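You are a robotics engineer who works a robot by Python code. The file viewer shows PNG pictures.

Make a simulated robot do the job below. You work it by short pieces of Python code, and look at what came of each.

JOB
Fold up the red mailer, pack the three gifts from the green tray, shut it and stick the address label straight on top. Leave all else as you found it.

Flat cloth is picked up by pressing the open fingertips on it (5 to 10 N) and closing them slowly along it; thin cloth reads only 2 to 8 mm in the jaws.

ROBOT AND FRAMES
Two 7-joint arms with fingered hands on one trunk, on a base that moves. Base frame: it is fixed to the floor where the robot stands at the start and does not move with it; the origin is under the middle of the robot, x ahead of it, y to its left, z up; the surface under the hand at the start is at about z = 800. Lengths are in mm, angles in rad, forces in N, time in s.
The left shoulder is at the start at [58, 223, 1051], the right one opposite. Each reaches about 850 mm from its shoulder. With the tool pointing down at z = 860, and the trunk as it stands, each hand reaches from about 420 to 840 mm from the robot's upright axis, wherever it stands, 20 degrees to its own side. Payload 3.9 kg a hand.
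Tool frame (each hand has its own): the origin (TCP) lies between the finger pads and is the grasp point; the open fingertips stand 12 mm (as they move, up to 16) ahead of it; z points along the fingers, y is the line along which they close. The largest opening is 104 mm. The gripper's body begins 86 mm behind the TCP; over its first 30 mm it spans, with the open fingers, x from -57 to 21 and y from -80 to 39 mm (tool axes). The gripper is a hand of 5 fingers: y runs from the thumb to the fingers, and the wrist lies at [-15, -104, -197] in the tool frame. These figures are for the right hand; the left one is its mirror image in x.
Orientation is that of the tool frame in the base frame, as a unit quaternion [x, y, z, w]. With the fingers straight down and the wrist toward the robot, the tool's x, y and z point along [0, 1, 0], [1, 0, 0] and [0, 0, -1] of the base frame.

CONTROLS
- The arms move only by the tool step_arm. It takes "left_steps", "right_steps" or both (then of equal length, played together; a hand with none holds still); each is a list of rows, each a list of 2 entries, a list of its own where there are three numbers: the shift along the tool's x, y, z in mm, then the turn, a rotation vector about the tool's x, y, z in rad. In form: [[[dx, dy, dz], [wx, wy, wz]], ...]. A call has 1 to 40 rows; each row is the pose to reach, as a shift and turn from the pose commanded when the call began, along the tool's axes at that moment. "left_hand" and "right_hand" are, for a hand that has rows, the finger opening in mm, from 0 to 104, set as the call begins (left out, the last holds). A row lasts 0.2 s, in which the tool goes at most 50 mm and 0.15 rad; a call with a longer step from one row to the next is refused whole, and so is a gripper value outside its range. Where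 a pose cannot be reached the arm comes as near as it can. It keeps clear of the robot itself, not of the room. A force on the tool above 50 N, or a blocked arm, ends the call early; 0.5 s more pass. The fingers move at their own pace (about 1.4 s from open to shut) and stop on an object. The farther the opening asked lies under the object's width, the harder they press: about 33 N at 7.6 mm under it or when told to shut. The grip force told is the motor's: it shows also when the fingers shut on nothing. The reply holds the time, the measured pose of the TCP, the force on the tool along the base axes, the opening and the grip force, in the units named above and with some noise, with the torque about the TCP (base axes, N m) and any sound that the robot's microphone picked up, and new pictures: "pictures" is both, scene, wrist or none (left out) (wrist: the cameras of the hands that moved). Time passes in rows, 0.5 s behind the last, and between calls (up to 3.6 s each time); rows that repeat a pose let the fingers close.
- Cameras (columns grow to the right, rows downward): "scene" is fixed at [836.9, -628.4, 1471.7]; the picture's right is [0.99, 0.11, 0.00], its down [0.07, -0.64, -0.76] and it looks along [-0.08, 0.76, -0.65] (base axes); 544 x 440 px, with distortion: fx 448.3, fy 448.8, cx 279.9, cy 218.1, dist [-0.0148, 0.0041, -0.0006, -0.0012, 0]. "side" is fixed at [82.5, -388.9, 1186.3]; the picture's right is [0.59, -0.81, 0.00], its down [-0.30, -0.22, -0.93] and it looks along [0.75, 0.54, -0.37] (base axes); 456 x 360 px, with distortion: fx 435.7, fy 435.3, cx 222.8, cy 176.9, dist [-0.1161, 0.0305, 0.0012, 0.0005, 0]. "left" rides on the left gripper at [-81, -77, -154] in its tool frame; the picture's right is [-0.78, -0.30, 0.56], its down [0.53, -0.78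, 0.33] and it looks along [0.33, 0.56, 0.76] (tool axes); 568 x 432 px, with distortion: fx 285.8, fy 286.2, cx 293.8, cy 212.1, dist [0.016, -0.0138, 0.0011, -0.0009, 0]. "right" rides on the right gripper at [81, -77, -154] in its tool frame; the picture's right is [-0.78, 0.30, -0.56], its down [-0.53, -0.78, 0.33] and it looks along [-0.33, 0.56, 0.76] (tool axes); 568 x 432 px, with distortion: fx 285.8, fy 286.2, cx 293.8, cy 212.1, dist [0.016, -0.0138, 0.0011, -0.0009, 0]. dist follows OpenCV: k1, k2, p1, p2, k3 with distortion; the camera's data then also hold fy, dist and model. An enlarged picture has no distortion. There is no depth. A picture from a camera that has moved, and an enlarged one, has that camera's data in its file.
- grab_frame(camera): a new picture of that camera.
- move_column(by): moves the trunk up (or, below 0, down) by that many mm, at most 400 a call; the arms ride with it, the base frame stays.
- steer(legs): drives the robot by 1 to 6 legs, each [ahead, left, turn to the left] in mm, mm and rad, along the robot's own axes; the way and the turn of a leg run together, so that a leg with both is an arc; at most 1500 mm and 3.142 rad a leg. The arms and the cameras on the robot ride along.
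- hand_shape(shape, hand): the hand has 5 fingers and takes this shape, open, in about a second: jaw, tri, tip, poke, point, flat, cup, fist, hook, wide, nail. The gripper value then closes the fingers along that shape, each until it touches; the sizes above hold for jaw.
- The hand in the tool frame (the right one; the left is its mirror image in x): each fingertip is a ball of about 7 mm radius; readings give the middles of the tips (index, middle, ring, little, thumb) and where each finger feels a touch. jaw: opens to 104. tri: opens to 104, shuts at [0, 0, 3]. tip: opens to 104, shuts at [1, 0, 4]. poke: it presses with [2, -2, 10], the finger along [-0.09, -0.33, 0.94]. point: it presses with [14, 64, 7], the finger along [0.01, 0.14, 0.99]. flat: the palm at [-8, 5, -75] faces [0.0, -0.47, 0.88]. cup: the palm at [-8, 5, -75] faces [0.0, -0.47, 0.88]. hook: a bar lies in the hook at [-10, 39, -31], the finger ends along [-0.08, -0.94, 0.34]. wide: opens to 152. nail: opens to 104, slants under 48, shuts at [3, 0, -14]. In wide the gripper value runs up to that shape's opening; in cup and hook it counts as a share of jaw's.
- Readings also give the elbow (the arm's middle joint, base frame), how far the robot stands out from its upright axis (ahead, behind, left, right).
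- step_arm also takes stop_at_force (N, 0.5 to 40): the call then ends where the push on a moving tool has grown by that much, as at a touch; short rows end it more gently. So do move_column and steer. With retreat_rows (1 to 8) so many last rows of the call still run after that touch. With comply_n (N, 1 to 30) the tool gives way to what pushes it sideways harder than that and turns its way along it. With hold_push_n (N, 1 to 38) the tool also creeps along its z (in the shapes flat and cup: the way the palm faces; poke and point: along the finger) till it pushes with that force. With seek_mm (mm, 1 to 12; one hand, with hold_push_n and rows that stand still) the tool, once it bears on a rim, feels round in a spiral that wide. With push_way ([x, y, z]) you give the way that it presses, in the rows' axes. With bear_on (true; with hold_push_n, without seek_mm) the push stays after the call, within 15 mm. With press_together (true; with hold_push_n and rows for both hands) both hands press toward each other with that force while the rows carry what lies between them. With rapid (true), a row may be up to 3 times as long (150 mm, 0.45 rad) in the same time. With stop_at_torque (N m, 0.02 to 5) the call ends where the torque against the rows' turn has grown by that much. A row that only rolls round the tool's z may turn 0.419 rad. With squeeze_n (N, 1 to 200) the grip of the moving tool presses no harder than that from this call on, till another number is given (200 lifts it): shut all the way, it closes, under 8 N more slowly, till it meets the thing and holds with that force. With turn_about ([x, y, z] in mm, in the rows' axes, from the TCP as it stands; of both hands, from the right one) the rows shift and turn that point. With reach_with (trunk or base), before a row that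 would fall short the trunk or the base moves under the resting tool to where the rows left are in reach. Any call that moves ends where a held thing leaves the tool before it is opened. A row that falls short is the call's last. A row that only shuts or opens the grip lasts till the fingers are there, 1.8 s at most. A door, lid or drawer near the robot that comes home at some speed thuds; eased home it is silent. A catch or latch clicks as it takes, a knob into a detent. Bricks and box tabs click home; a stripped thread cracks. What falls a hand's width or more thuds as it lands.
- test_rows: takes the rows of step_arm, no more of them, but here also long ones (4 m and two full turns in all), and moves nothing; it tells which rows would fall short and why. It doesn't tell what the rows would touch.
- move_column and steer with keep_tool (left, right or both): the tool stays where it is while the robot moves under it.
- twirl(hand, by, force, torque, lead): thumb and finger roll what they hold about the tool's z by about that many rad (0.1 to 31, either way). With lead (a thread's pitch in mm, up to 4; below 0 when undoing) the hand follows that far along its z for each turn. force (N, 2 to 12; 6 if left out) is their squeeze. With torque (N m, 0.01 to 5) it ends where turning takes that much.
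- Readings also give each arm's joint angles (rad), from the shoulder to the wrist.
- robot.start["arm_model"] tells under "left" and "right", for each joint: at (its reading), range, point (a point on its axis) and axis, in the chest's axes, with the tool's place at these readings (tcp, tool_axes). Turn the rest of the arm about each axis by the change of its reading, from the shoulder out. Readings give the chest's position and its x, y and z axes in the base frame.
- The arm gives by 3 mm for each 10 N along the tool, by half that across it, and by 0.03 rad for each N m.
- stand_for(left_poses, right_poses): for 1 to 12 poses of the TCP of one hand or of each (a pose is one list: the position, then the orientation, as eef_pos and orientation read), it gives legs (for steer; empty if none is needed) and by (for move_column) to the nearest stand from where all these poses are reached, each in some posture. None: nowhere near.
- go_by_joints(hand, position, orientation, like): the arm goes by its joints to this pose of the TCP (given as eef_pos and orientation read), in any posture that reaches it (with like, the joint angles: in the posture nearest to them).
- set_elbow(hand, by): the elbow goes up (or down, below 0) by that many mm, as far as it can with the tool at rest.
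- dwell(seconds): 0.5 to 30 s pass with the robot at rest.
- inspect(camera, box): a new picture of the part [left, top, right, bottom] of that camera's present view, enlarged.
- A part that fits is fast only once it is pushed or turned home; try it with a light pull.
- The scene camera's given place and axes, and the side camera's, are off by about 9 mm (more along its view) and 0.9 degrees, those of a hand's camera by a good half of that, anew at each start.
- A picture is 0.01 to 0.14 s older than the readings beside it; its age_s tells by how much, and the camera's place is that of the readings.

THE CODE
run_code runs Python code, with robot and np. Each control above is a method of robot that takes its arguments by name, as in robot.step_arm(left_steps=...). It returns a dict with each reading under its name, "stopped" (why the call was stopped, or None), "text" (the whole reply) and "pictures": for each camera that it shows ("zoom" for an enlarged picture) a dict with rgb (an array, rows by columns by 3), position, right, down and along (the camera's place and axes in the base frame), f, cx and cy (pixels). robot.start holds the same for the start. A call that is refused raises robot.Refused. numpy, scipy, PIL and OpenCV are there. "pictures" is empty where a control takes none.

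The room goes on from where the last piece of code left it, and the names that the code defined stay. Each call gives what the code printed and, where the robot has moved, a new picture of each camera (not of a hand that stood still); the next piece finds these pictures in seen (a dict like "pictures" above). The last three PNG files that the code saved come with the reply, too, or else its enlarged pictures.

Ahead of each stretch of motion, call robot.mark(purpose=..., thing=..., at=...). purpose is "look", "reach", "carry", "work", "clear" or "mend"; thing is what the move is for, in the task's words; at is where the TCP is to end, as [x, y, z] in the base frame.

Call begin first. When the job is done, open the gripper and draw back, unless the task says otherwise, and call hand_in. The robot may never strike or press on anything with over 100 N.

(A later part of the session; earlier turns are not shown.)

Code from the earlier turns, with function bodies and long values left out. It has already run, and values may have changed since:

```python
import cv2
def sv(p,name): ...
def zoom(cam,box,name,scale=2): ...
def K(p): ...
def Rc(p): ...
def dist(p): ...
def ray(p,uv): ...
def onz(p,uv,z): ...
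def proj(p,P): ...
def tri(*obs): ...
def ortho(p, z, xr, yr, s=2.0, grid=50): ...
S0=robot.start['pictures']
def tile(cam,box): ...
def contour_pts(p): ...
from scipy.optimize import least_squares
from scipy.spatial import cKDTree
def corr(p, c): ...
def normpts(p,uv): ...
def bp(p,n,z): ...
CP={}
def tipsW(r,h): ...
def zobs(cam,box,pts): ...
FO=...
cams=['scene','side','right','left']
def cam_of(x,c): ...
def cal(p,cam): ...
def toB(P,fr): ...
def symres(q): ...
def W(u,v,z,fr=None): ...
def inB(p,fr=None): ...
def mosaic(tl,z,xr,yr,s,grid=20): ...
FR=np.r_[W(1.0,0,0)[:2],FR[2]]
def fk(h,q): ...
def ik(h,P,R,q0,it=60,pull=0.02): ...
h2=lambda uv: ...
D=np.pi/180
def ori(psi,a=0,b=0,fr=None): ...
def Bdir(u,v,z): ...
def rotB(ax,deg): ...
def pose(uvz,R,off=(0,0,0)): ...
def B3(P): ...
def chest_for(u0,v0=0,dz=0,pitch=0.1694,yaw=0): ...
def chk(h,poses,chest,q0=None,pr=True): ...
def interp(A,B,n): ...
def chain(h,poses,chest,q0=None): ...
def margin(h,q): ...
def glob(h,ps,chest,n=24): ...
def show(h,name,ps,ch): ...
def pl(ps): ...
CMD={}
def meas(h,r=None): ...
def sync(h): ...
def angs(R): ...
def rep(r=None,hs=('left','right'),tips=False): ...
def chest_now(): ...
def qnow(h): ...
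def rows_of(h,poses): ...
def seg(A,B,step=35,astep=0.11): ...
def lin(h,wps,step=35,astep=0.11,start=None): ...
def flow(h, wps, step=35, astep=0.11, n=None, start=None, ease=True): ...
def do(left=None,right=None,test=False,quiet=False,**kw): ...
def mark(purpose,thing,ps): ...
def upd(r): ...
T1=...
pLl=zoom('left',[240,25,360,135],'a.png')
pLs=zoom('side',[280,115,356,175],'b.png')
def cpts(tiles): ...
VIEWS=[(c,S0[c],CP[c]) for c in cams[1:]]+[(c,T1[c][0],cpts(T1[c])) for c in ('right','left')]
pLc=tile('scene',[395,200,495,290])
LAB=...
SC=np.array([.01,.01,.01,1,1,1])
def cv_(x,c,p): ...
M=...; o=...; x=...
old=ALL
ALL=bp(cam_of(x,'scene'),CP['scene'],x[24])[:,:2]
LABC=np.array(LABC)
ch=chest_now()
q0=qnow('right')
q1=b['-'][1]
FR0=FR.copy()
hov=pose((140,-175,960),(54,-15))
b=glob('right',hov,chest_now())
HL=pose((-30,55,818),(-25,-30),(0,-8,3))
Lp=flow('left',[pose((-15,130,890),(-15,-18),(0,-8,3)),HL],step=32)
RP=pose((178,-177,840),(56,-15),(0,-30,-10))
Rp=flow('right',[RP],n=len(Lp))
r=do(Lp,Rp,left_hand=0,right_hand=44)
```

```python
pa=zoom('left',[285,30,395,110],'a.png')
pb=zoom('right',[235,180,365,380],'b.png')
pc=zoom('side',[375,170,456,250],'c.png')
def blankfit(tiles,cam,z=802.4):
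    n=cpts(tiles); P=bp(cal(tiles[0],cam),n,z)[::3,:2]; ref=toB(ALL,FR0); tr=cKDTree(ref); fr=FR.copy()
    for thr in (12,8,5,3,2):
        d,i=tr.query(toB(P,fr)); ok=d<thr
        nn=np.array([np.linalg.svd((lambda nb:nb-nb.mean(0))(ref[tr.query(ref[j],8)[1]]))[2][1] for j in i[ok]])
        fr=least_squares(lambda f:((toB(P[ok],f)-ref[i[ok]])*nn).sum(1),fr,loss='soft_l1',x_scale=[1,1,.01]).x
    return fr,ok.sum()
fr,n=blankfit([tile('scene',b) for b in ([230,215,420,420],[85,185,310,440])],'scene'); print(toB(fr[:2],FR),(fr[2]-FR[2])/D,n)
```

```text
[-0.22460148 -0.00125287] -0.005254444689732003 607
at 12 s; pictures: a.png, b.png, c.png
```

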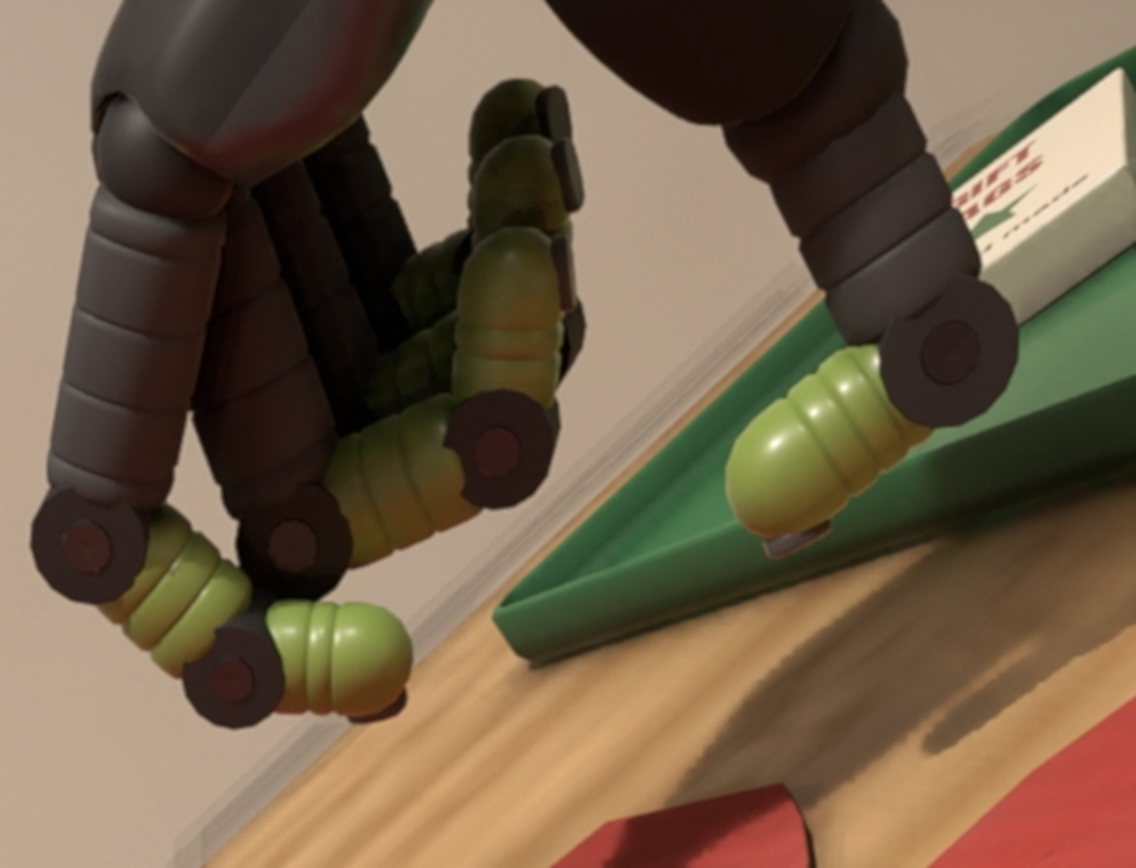

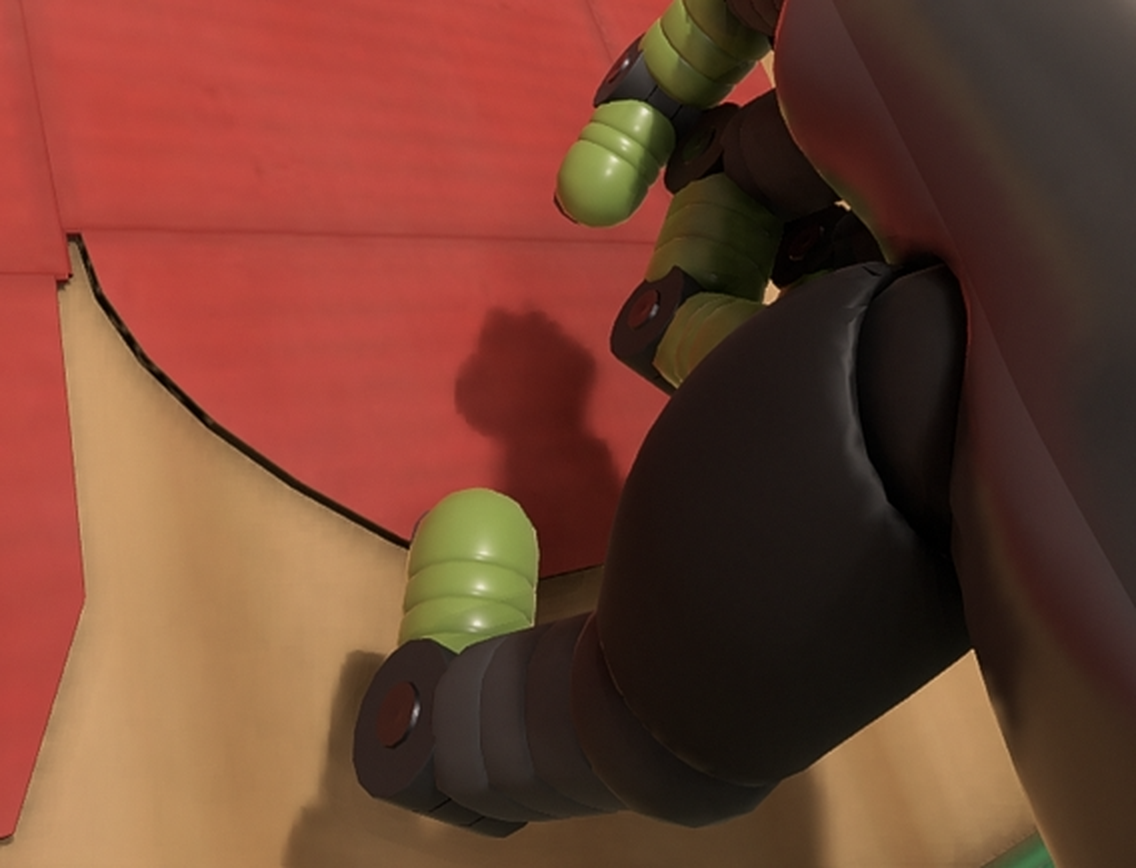

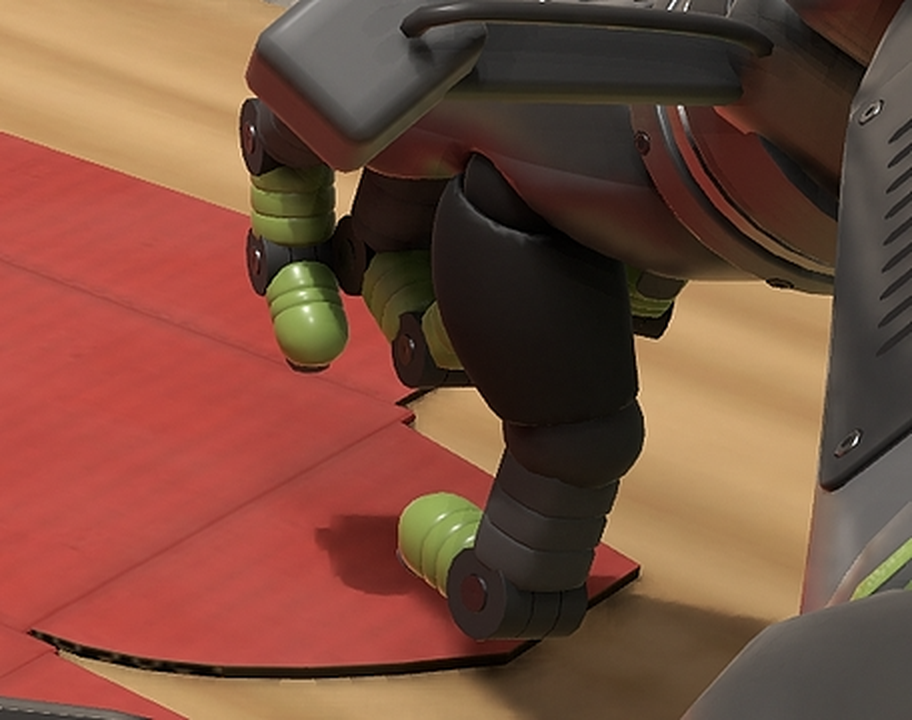

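```python
PR,RR=meas('right'); A,B_,C_=cal(pa,'left'),cal(pb,'right'),cal(pc,'side')
def tl_(P): return np.round(RR.inv().apply(P-PR),1)
for n,a,b,c in [('tIP',(950,352),(397,712),(475,592)),('ttip',(787,478),(475,552),(440,535)),('iDIP',(232,678),(620,72),(258,262)),('itip',(357,660),(603,178),(310,330)),('mDIP',(497,452),(643,308),(408,347))]:
    P,r_=tri((A,h2(a)),(B_,h2(b)),(C_,h2(c))); P2,r2=tri((B_,h2(b)),(C_,h2(c))); print(n,tl_(P),r_,tl_(P2),r2)
def onplane(p,uv,P0,n):
    o,d=ray(p,uv); return o+d*((P0-o)@n)/(d@n)
nx=RR.apply([1,0,0])
for n,uv,xo in [('ttip',(787,478),1),('tnail front low',(770,557),1),('tnail front up',(763,540),1),('tnail back',(832,535),1),('tfront',(727,480),1),('tIP',(950,352),9),('tIP low',(965,426),9),('itip',(357,660),1),('inail front',(405,708),1),('inail back',(350,721),1),('ifront',(412,655),1),('iDIP',(232,678),8),('iDIPlow',(240,728),8),('iPIP',(88,545),8),('iMCP',(160,150),8),('mPIP',(293,547),-3),('mDIP',(497,452),-3),('mtip',(510,275),-9),('tMCP',(835,75),1)]:
    print(n,tl_(onplane(A,h2(uv),PR+nx*xo,nx)))
```

```text
tIP [  7.5 -53.5 -22.3] [0.5 1.3 1.1] [  6.8 -52.7 -21.2] [1.1 1.1]
ttip [  1.5 -31.8 -15.1] [0.2 0.7 0.7] [  1.2 -31.4 -14.6] [0.7 0.7]
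iDIP [  7.3  41.4 -20.1] [0.8 1.  0.6] [ 10.9  35.2 -25.8] [0.2 0.2]
itip [  1.6  26.3 -15.1] [0.3 0.6 0.6] [  2.8  24.5 -16.9] [0.6 0.6]
mDIP [ -1.8   1.1 -31.7] [0.1 1.2 1.3] [ -0.4  -0.6 -33.8] [1.2 1.2]
ttip [  1.  -32.  -14.9]
tnail front low [  1.  -27.3  -6.7]
tnail front up [  1.  -27.1  -9. ]
tnail back [  1.  -35.3  -6.3]
tfront [  1.  -25.  -17.6]
tIP [  9.  -54.  -22.5]
tIP low [  9.  -53.5 -13.8]
itip [  1.   26.7 -15.2]
inail front [ 1.  22.9 -7. ]
inail back [ 1.  30.4 -8.2]
ifront [  1.   19.6 -13. ]
iDIP [  8.   41.9 -20.6]
iDIPlow [  8.   43.3 -14.3]
iPIP [  8.   53.1 -43.1]
iMCP [  8.   26.7 -80.4]
mPIP [ -3.   30.  -30.9]
mDIP [ -3.    1.3 -31.4]
mtip [ -9.   -6.6 -49.3]
tMCP [  1.  -49.6 -55.1]
at 12 s; pictures: none, as the robot has not moved
```

```python
def way(h,d): return CMD[h][1].inv().apply(Bdir(*d)/np.linalg.norm(d)).tolist()
mark('work','red mailer, hold the base down',CMD['left'])
r=do(left=[CMD['left']]*3,left_hand=25,hold_push_n=9,push_way=way('left',(0,0,-1)),bear_on=True); print(r['left_fingertips'])
TN=np.array([1,-26,-6.7])   # thumb nail's front edge in the tool frame, nail shape at 44
nd=np.array([np.cos(56*D),np.sin(56*D),0]); E=np.array([189.5,-160,800.0])
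sync('right')
P1=pose(E-nd*9+[0,0,6],(56,-7),TN)
mark('reach','red mailer, lid flap',P1)
r=do(right=flow('right',[P1],step=12))
r=do(right=lin('right',[pose(E-nd*9+[0,0,-4],(56,-7),TN)],step=1.5),stop_at_force=2); rep(tips=True)
P,R=meas('right'); print('nail',B3(P+R.apply(TN)))
```

```text
l t 14.0 tcp [-24.7  52.  821.4] ang [-25.1 -30.4   0.2] F [ 3.1 -0.9 12.7] w 24.6 g 0.1 q [0.74, 0.68, -0.94, 2.35, 0.08, -1.14, 0.87]
   > left_mean force: [1.46, -0.34, 10.83]
   > left_still pressing with: 9
   > left_touch: [-, -, -, -, [-3.4, -18.0, 10.4]]
   > right_mean force: [0.11, -0.11, 0.11]
   > left joints allow a turn about the tool's z of: [5.411, -1.396]
[[-6.3, 20.4, 3.3], [10.6, 18.8, 3.9], [28.7, 20.3, -0.1], [43.0, 22.8, -11.7], [-0.2, -15.6, 2.2]]
r t 15.6 tcp [ 202.2 -146.2  802. ] ang [56.2 -7.   0.1] F [-0.6  0.5 -0.5] w 42.9 g 0.1 q [1.49, 0.47, -1.23, 0.9, 1.75, -0.99, -0.74]
   > left_still pressing with: 9
   > left_touch: [-, -, -, -, [-5.3, -27.3, 12.2]]
   > right joints allow a turn about the tool's z of: [2.443, -0.349]
STOPPED: stopped in row 7 (right hand): the force on the tool changed by as much as was asked; the commanded pose now lies on the row's line, as far along as the tool got
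r t 17.4 tcp [ 200.6 -145.8  797.2] ang [56.2 -6.9  0.1] F [ 0.7 -1.3  1.2] w 42.9 g 0.1 q [1.48, 0.47, -1.23, 0.89, 1.74, -0.98, -0.75]
   > left_still pressing with: 9
   > left_touch: [-, -, -, -, [-3.6, -24.8, 11.2]]
   > right_touch: [-, -, -, -, [-2.3, -31.9, -7.4]]
   > right joints allow a turn about the tool's z of: [2.443, -0.349]
   > stopped in row 7 (right hand): the force on the tool changed by as much as was asked; the commanded pose now lies on the row's line, as far along as the tool got
STOPPED: stopped in row 7 (right hand): the force on the tool changed by as much as was asked; the commanded pose now lies on the row's line, as far along as the tool got
l t 17.4 tcp [-25.7  51.7 824.9] ang [-25.2 -29.9   0. ] F [-1.3 -0.7  7.5] w 24.9 g 0.1 q [0.76, 0.67, -0.94, 2.35, 0.1, -1.16, 0.86]
   tips [[-10.9, 37.8, 832.2], [-4.7, 53.5, 830.9], [2.4, 70.2, 835.1], [5.2, 84.7, 846.4], [-41.5, 59.1, 811.4]]
r t 17.4 tcp [ 200.6 -145.8  797.2] ang [56.2 -6.9  0.1] F [ 0.7 -1.3  1.2] w 42.9 g 0.1 q [1.48, 0.47, -1.23, 0.89, 1.74, -0.98, -0.75]
   tips [[215.0, -122.7, 814.4], [202.8, -158.7, 843.6], [213.5, -171.0, 851.3], [222.2, -178.0, 857.0], [182.1, -171.8, 808.5]]
   > left_still pressing with: 9
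   > left_touch: [-, -, -, -, [-3.6, -24.8, 11.2]]
   > right_touch: [-, -, -, -, [-2.3, -31.9, -7.4]]
   > right joints allow a turn about the tool's z of: [2.443, -0.349]
   > stopped in row 7 (right hand): the force on the tool changed by as much as was asked; the commanded pose now lies on the row's line, as far along as the tool got
nail [ 185.00193924 -167.38447516  800.73833614]
at 17 s; pictures: scene, right, side
```

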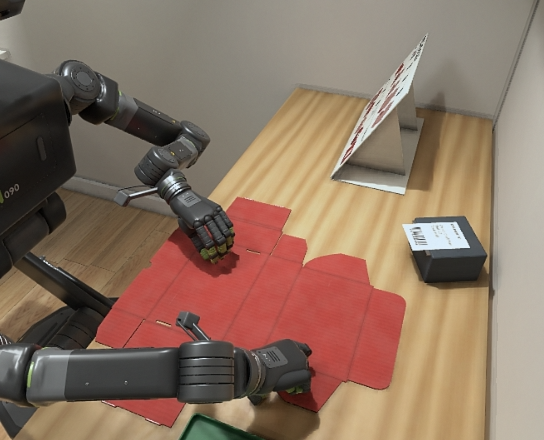

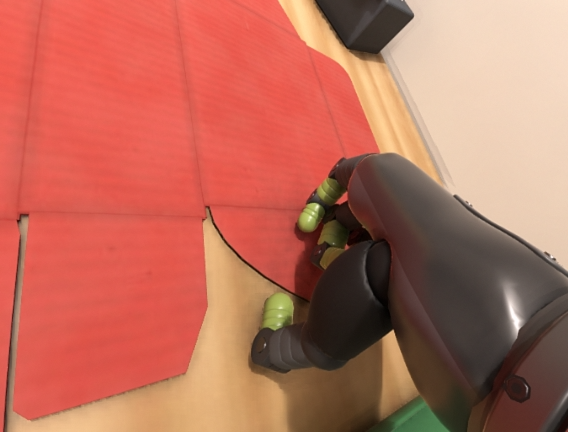

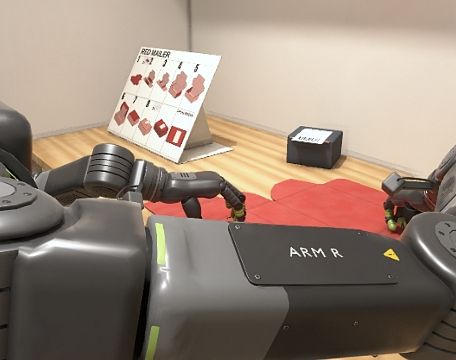

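```python
pa=zoom('left',[300,65,395,137],'a.png')
P,R=CMD['right']; tgt=(P+Bdir(*nd)*14+[0,0,-0.5],R)
mark('work','red mailer, get the nail under the lid flap',tgt)
r=do(right=lin('right',[tgt],step=1.5),stop_at_force=4)
P,R=meas('right'); print('nail',B3(P+R.apply(TN)), (B3(P+R.apply(TN))-E)@nd, r['right_fingertips'][4])
pb=zoom('left',[300,65,395,137],'b.png')
pc=zoom('right',[230,255,330,345],'c.png')
```

```text
r t 20.0 tcp [ 208.  -135.5  797.5] ang [56.2 -7.   0.1] F [ 0.6 -1.4  0.5] w 42.9 g 0.1 q [1.49, 0.42, -1.22, 0.83, 1.74, -0.99, -0.77]
   > left_still pressing with: 9
   > left_touch: [-, -, -, -, [-3.1, -22.2, 11.4]]
   > right_touch: [-, -, -, -, [-3.1, -23.7, -7.9]]
   > right joints allow a turn about the tool's z of: [2.269, -0.349]
nail [ 192.38083202 -157.03839311  800.99074317] 4.066224206994294 [1.0, -30.3, -15.0]
at 20 s; pictures: scene, right, side, a.png, b.png, c.png
```

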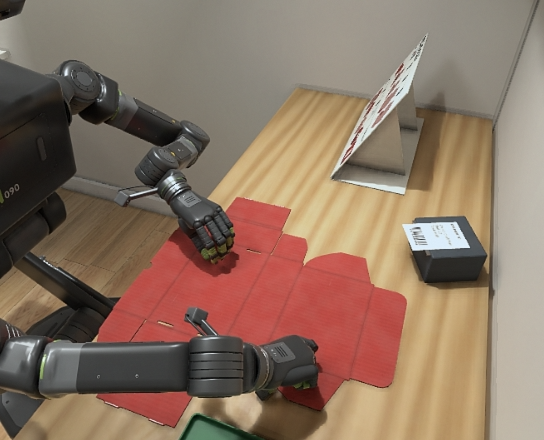

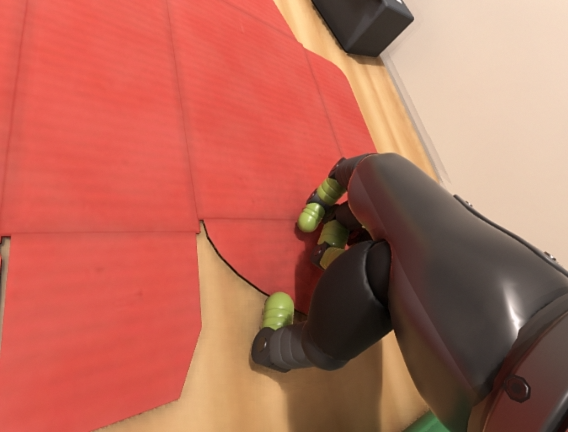

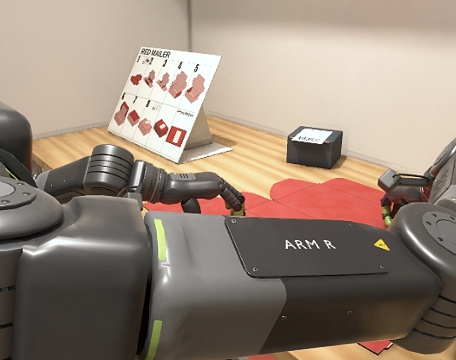

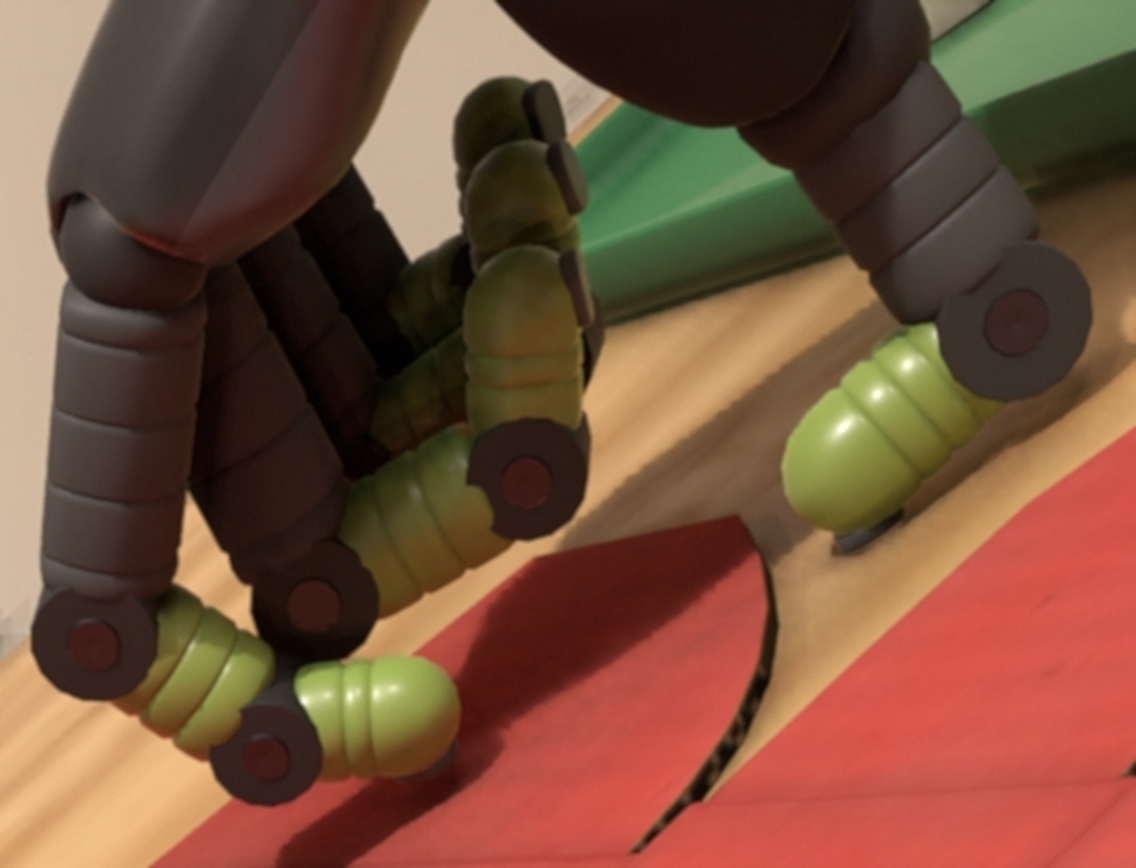

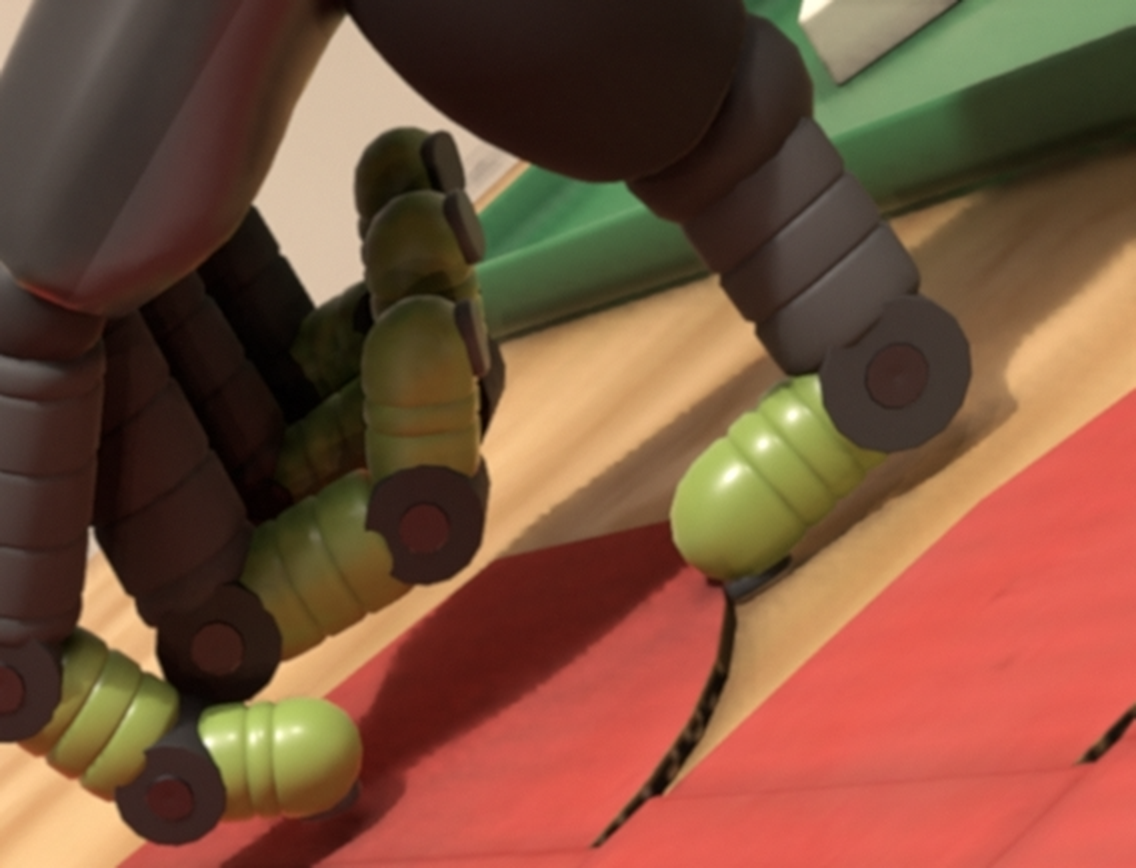

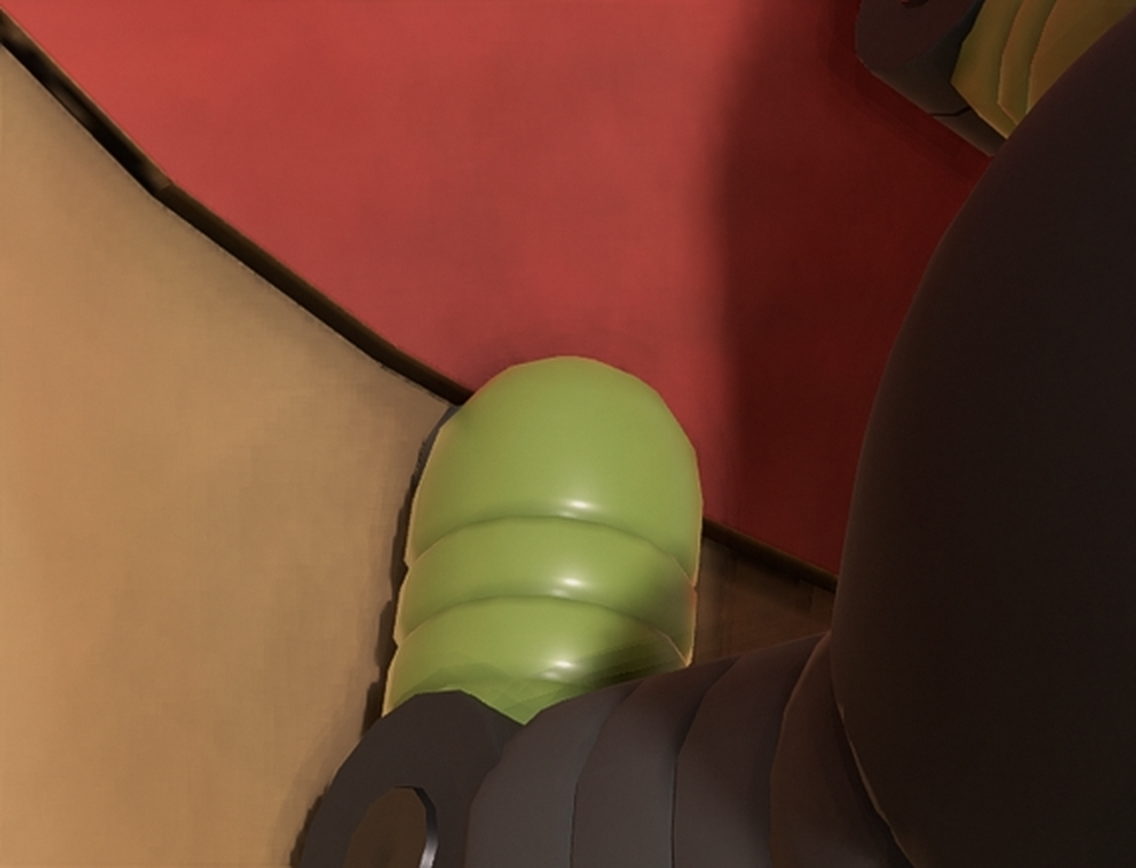

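```python
fr,n=blankfit([tile('scene',b) for b in ([230,215,420,345],[85,185,310,330])],'scene'); print(toB(fr[:2],FR),(fr[2]-FR[2])/D,n)
C_=cal(pc,'right')
for uv in [(165,178),(380,340),(470,397),(703,517),(835,575)]: print(np.round(B3(onz(C_,h2(uv),802.5)),1))
r=upd(robot.dwell(seconds=0.5)); rep()
```

```text
[0.79014808 1.48090316] 0.6414182170315347 640
[ 171.4 -139.7  802.5]
[ 183.2 -150.2  802.5]
[ 188.5 -154.2  802.5]
[ 203.2 -163.4  802.5]
[ 212.2 -168.4  802.5]
l t 20.5 tcp [-26.8  52.6 824.1] ang [-25.1 -30.1   0. ] F [-2.3  1.2  9.1] w 24.5 g 0.2 q [0.75, 0.67, -0.94, 2.35, 0.09, -1.16, 0.86]
r t 20.5 tcp [ 207.9 -135.4  797.4] ang [56.2 -7.   0.1] F [-0.4  0.1  1. ] w 42.8 g 0.0 q [1.49, 0.42, -1.22, 0.83, 1.74, -0.99, -0.77]
   > left_mean force: [-1.9, 0.64, 8.63]
   > left_still pressing with: 9
   > left_touch: [-, -, -, -, [-2.7, -22.5, 10.8]]
   > right_mean force: [-0.2, -0.77, 0.21]
at 20 s; pictures: scene, side, 085_zoom.png, 086_zoom.png
```

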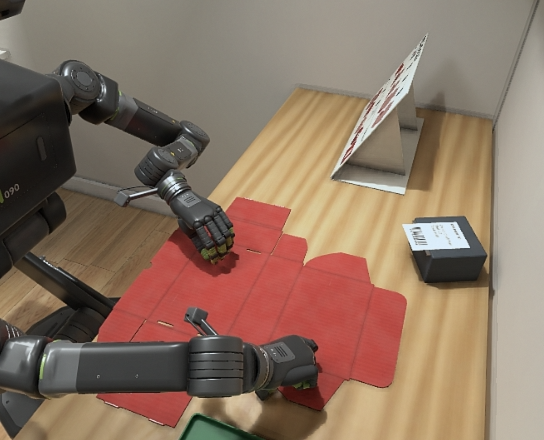

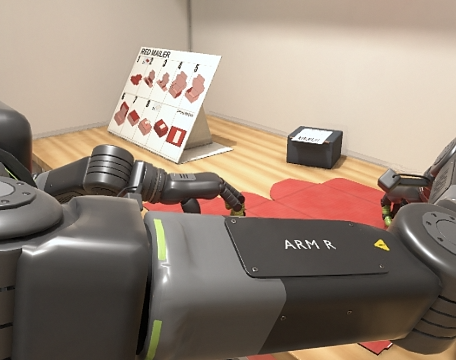

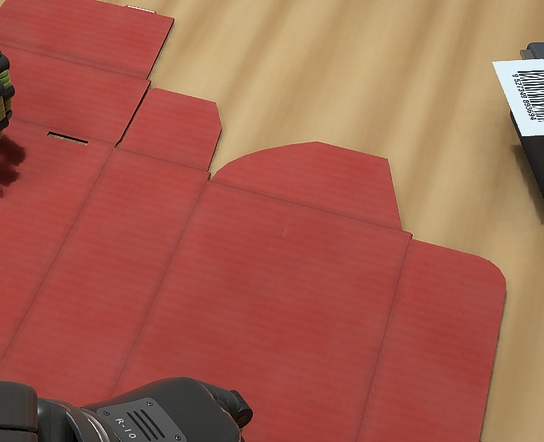

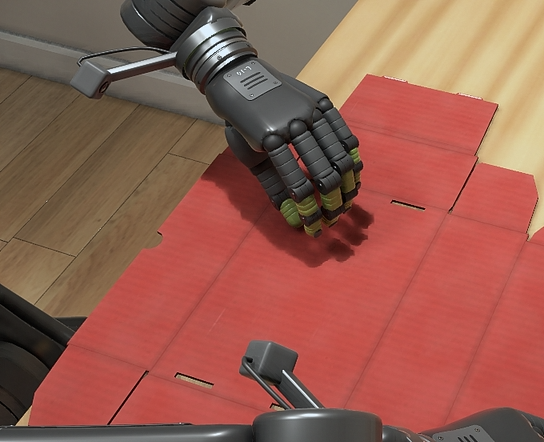

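```python
FRold=FR.copy(); FR[:]=fr
sync('left')
mark('work','red mailer, hold the base down',CMD['left'])
r=do(left=[CMD['left']]*4,hold_push_n=18,push_way=way('left',(0,0,-1)),bear_on=True); print(r['left_fingertips'])
P,R=CMD['right']
rows=[(P+Bdir(*nd)*0.7,R)]*2+[(P+Bdir(*nd)*0.7+Bdir(0,50-np.sqrt(2500-h*h),h),R) for h in (1,2,3.5,5,6.5,8,10,12)]
mark('work','red mailer, raise the lid flap',rows[-1])
r=do(right=rows,hold_push_n=2,push_way=way('right',nd))
P,R=meas('right'); print('nail',B3(P+R.apply(TN)), (B3(P+R.apply(TN))-E)@nd, r['right_fingertips'][4])
pb=zoom('left',[290,55,395,137],'a.png')
pc=zoom('right',[180,190,340,345],'b.png')
```

```text
l t 21.8 tcp [-28.3  51.3 822.3] ang [-25.8 -30.   -0. ] F [-4.9  4.  18.1] w 24.9 g 0.0 q [0.74, 0.68, -0.94, 2.35, 0.09, -1.15, 0.86]
   > left_mean force: [-2.87, 3.25, 14.72]
   > left_still pressing with: 18
   > left_touch: [-, -, -, -, [-2.6, -18.9, 11.2]]
   > right_mean force: [-0.17, -0.4, 0.21]
   > left joints allow a turn about the tool's z of: [5.411, -1.396]
[[-6.3, 20.4, 3.3], [10.6, 18.8, 3.9], [28.7, 20.3, -0.1], [43.0, 22.8, -11.7], [-0.4, -17.1, 2.3]]
r t 24.2 tcp [ 206.7 -134.2  808.9] ang [55.5 -6.9 -0. ] F [-0.2 -1.2  0.1] w 43.9 g 0.1 q [1.51, 0.41, -1.22, 0.82, 1.74, -1.0, -0.75]
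   > left_still pressing with: 18
   > left_touch: [-, -, -, -, [-3.9, -22.5, 11.6]]
   > right joints allow a turn about the tool's z of: [2.269, -0.349]
nail [ 190.76536755 -155.54561223  812.41458474] 4.400439380494962 [1.9, -30.3, -14.9]
at 24 s; pictures: scene, right, side, a.png, b.png
```

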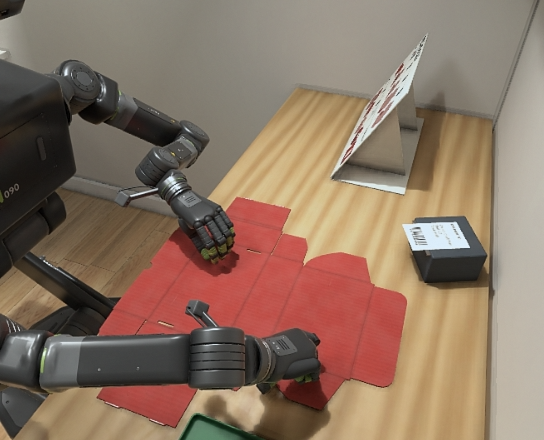

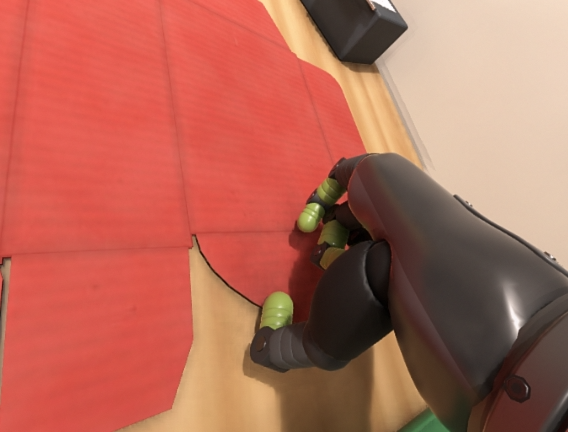

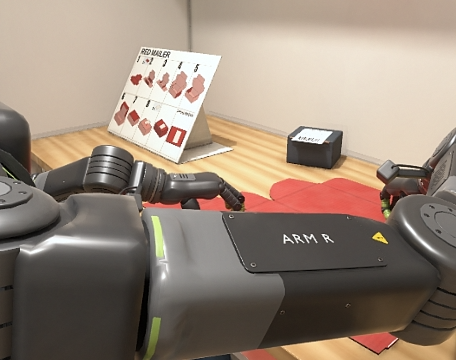

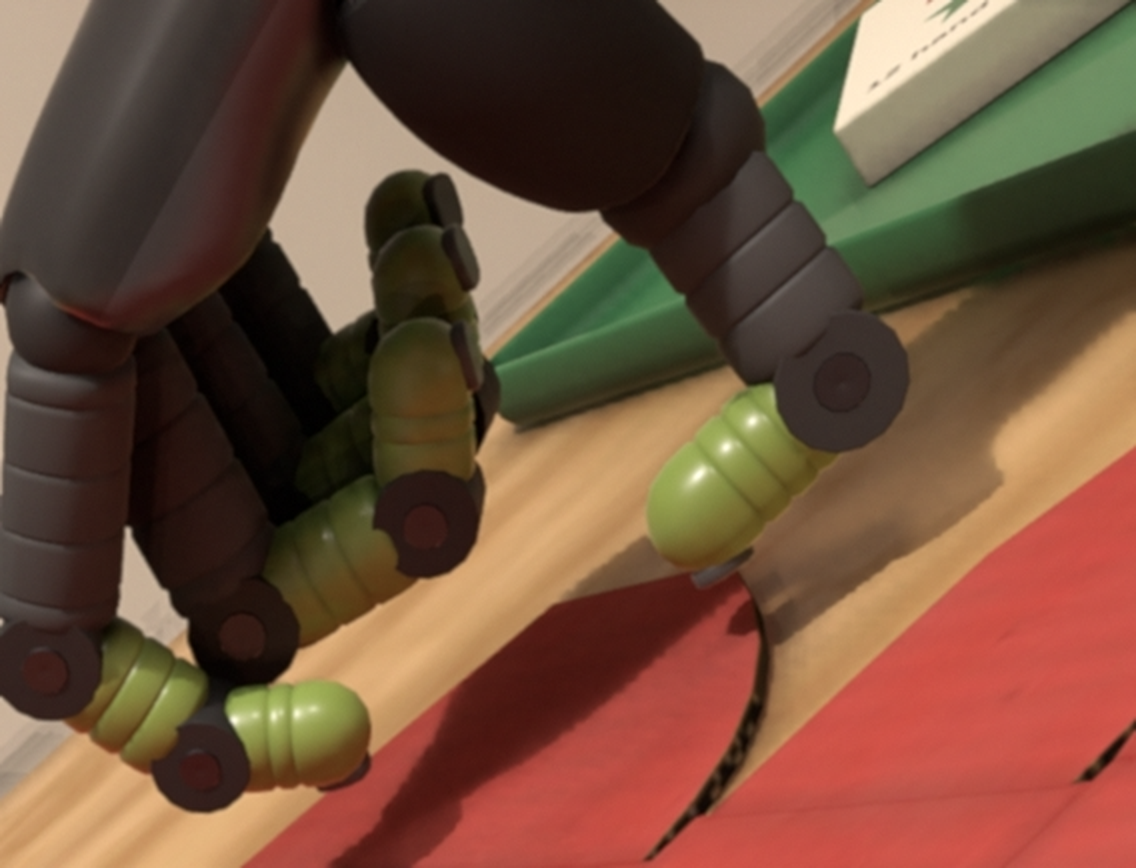

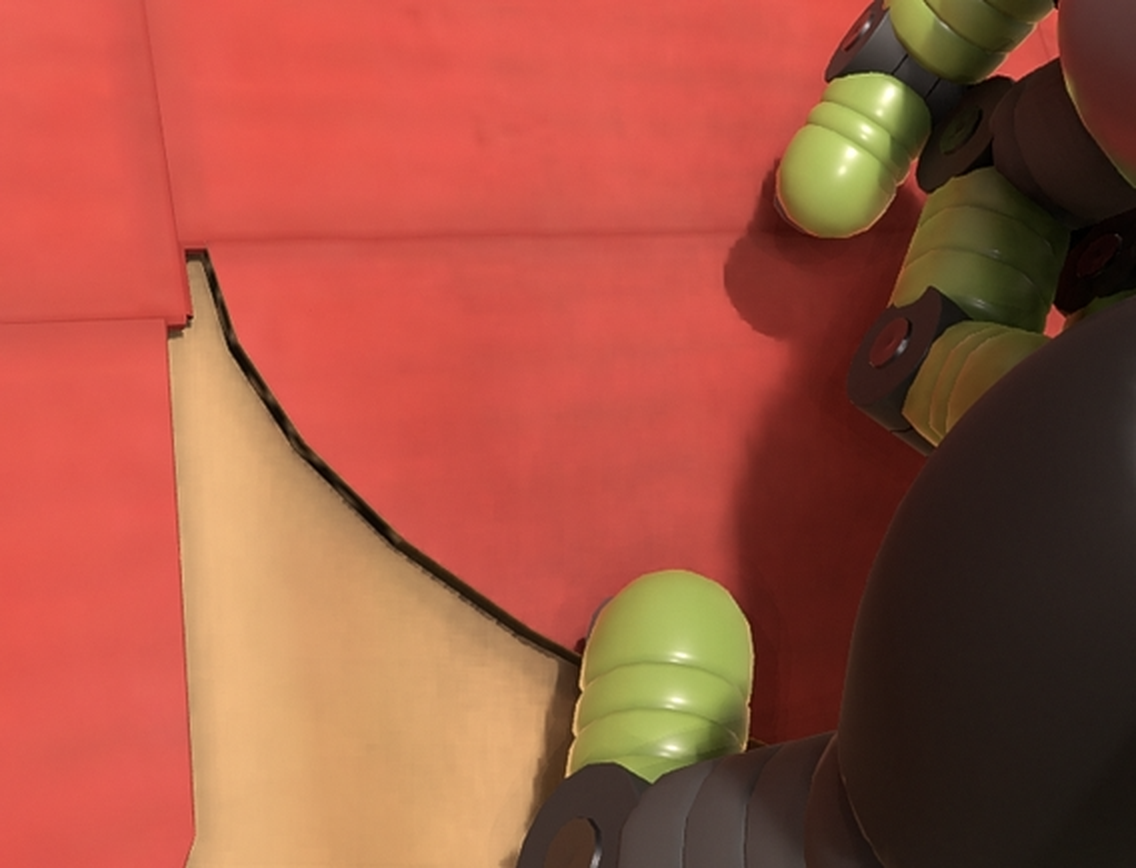

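```python
fr,n=blankfit([tile('scene',b) for b in ([230,215,420,345],[85,185,310,330])],'scene'); print(toB(fr[:2],FR),(fr[2]-FR[2])/D,n)
FR[:]=fr
C_=cal(pc,'right')
for uv in [(205,252),(237,340),(305,445),(402,537),(578,657)]: print(np.round(B3(onz(C_,h2(uv),802.5)),1))
P,R=meas('right'); print('nail',B3(P+R.apply(TN)), (B3(P+R.apply(TN))-E)@nd)
p=zoom('scene',[250,350,360,420],'a.png')
p=zoom('scene',[170,190,260,270],'b.png')
```

```text
[ 0.4693973 -0.078623 ] 0.2023458241612218 614
[ 153.9 -112.3  802.5]
[ 155.9 -121.7  802.5]
[ 161.2 -133.   802.5]
[ 169.8 -143.3  802.5]
[ 187.2 -158.3  802.5]
nail [ 189.74573733 -156.13806773  812.41458474] 3.3391015250876657
at 24 s; pictures: a.png, b.png
```

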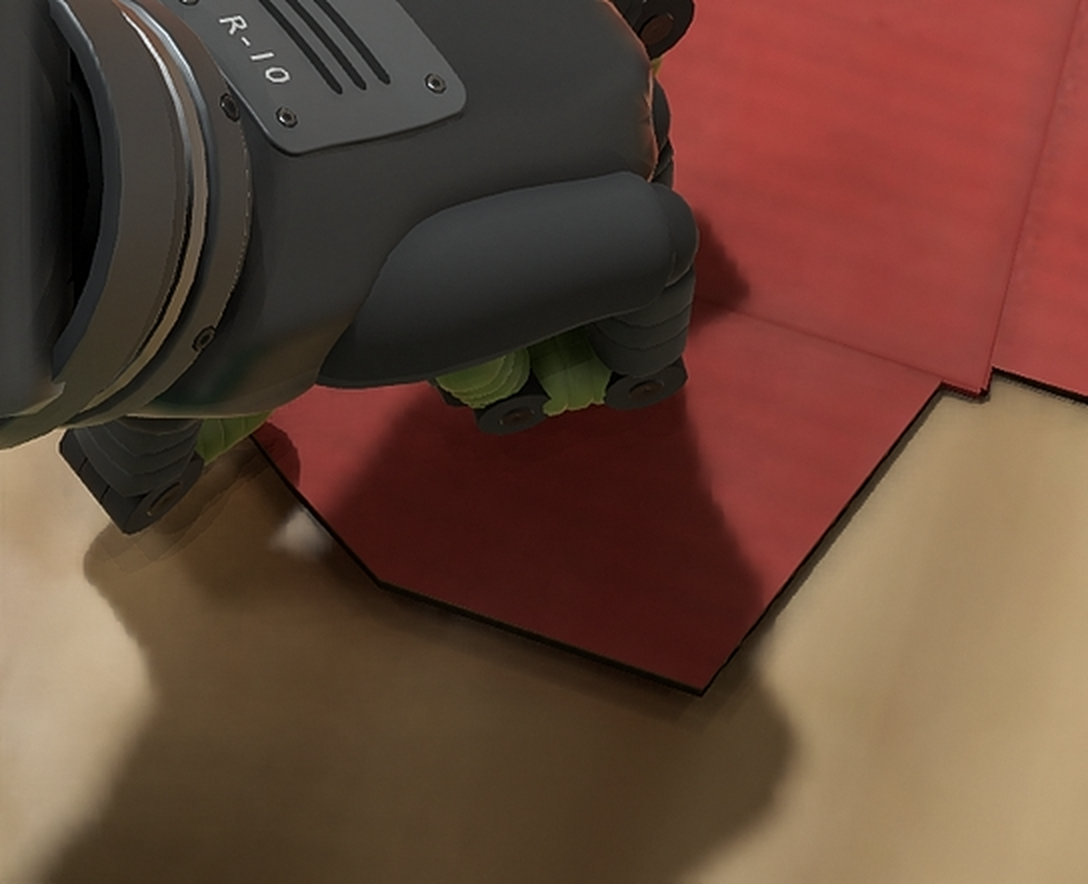

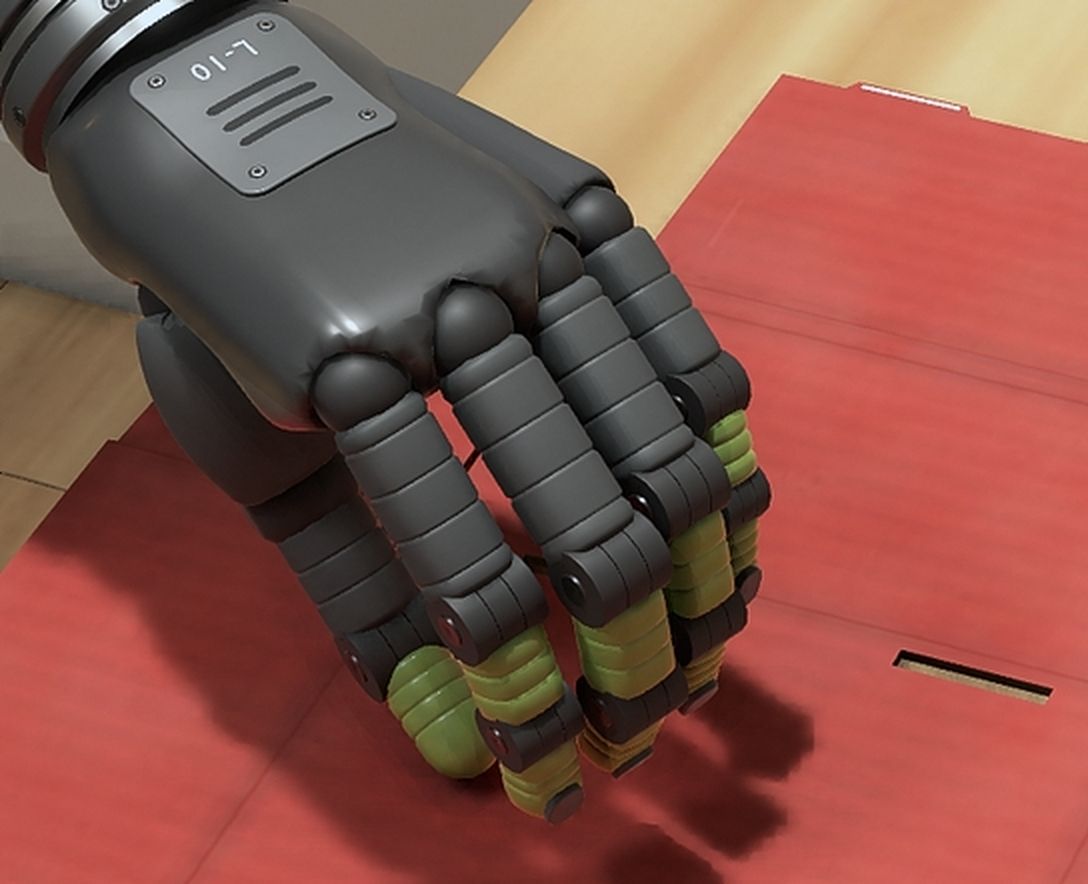

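```python
sync('right'); sync('left')
print('table edge in blank frame at v=45:',toB(W(-139,45,800,FR0),FR))
TL=np.array([0,-28,3.0])   # left thumb ball at opening 40
Lp=flow('left',[pose((-47,58,835),(-24,-30),(0,-18,3)),pose((-95,50,845),(-15,-30),TL)],step=20)
HR=pose((35,-70,812),(75,0),(1,0,-6.7))
Rp=flow('right',[pose((150,-125,830),(62,-4),(1,0,-6.7)),HR],step=28)
Lp=flow('left',[pose((-47,58,835),(-24,-30),(0,-18,3)),pose((-75,52,850),(-15,-30),TL)],n=len(Rp))
do(Lp,Rp,test=True)
mark('mend','red mailer, go over to the front wall',HR)
r=do(Lp,Rp,left_hand=40)
r=upd(robot.move_column(by=110,keep_tool='both')); rep(tips=True); print(r['chest position'],B3(r['chest position']),r['chest axes'],r['trunk travel left (down, up)'],r['left_fingertips'])
```

```text
table edge in blank frame at v=45: [-139.60324792   45.65319791]
9 rows: every row is in reach
left fingertips at the last pose, as now bent (base frame): [[620.0, -14.0, 865.0], [628.0, 1.0, 865.0], [635.0, 17.0, 869.0], [639.0, 32.0, 880.0], [593.0, 8.0, 847.0]]
right fingertips at the last pose, as now bent (base frame): [[679.0, -109.0, 819.0], [672.0, -142.0, 852.0], [685.0, -153.0, 860.0], [694.0, -159.0, 866.0], [650.0, -160.0, 820.0]]
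l t 27.0 tcp [-53.5  45.7 859.3] ang [-15.  -29.6  -0. ] F [ 0.   0.7 -0.9] w 40.8 g 0.0 q [0.78, 0.49, -0.97, 2.47, -0.07, -1.58, 0.91]
r t 27.0 tcp [ 38.6 -70.6 805.2] ang [75.1 -0.2 -0.2] F [0.4 1.  1.1] w 43.9 g 0.1 q [1.47, 0.63, -1.32, 1.58, 1.63, -1.06, -0.47]
   > left joints allow a turn about the tool's z of: [5.585, -1.047]
   > right joints allow a turn about the tool's z of: [3.316, -2.443]
l t 29.3 tcp [-54.3  47.3 859. ] ang [-14.9 -29.7  -0.1] F [-0.1 -0.  -0.6] w 40.8 g 0.0 q [0.53, 0.58, -1.11, 2.18, -0.29, -1.19, 1.1]
   tips [[-30.4, 35.0, 868.3], [-26.4, 50.9, 868.8], [-24.1, 68.3, 873.5], [-23.7, 84.1, 884.6], [-77.4, 53.2, 842.0]]
r t 29.3 tcp [ 38.8 -70.4 804.9] ang [75.1 -0.2  0.1] F [-0.8 -0.3 -0.2] w 43.9 g 0.1 q [1.2, 0.51, -1.4, 1.27, 1.66, -0.91, -0.74]
   tips [[45.3, -42.0, 818.8], [46.4, -76.6, 852.1], [60.7, -83.8, 860.2], [71.3, -87.0, 866.0], [29.2, -99.2, 819.7]]
[149.3, 72.7, 1166.3] [-514.42680467    4.80753955 1166.3       ] [[0.9657, -0.2556, -0.046], [0.2559, 0.9667, 0.0], [0.0445, -0.0118, 0.9989]] [-285.0, 107.0] [[-5.7, 27.4, 4.9], [10.7, 27.5, 4.4], [28.1, 27.9, -0.9], [43.4, 30.2, -12.4], [-0.2, -29.1, 3.0]]
at 29 s; pictures: scene, right, left, side
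```

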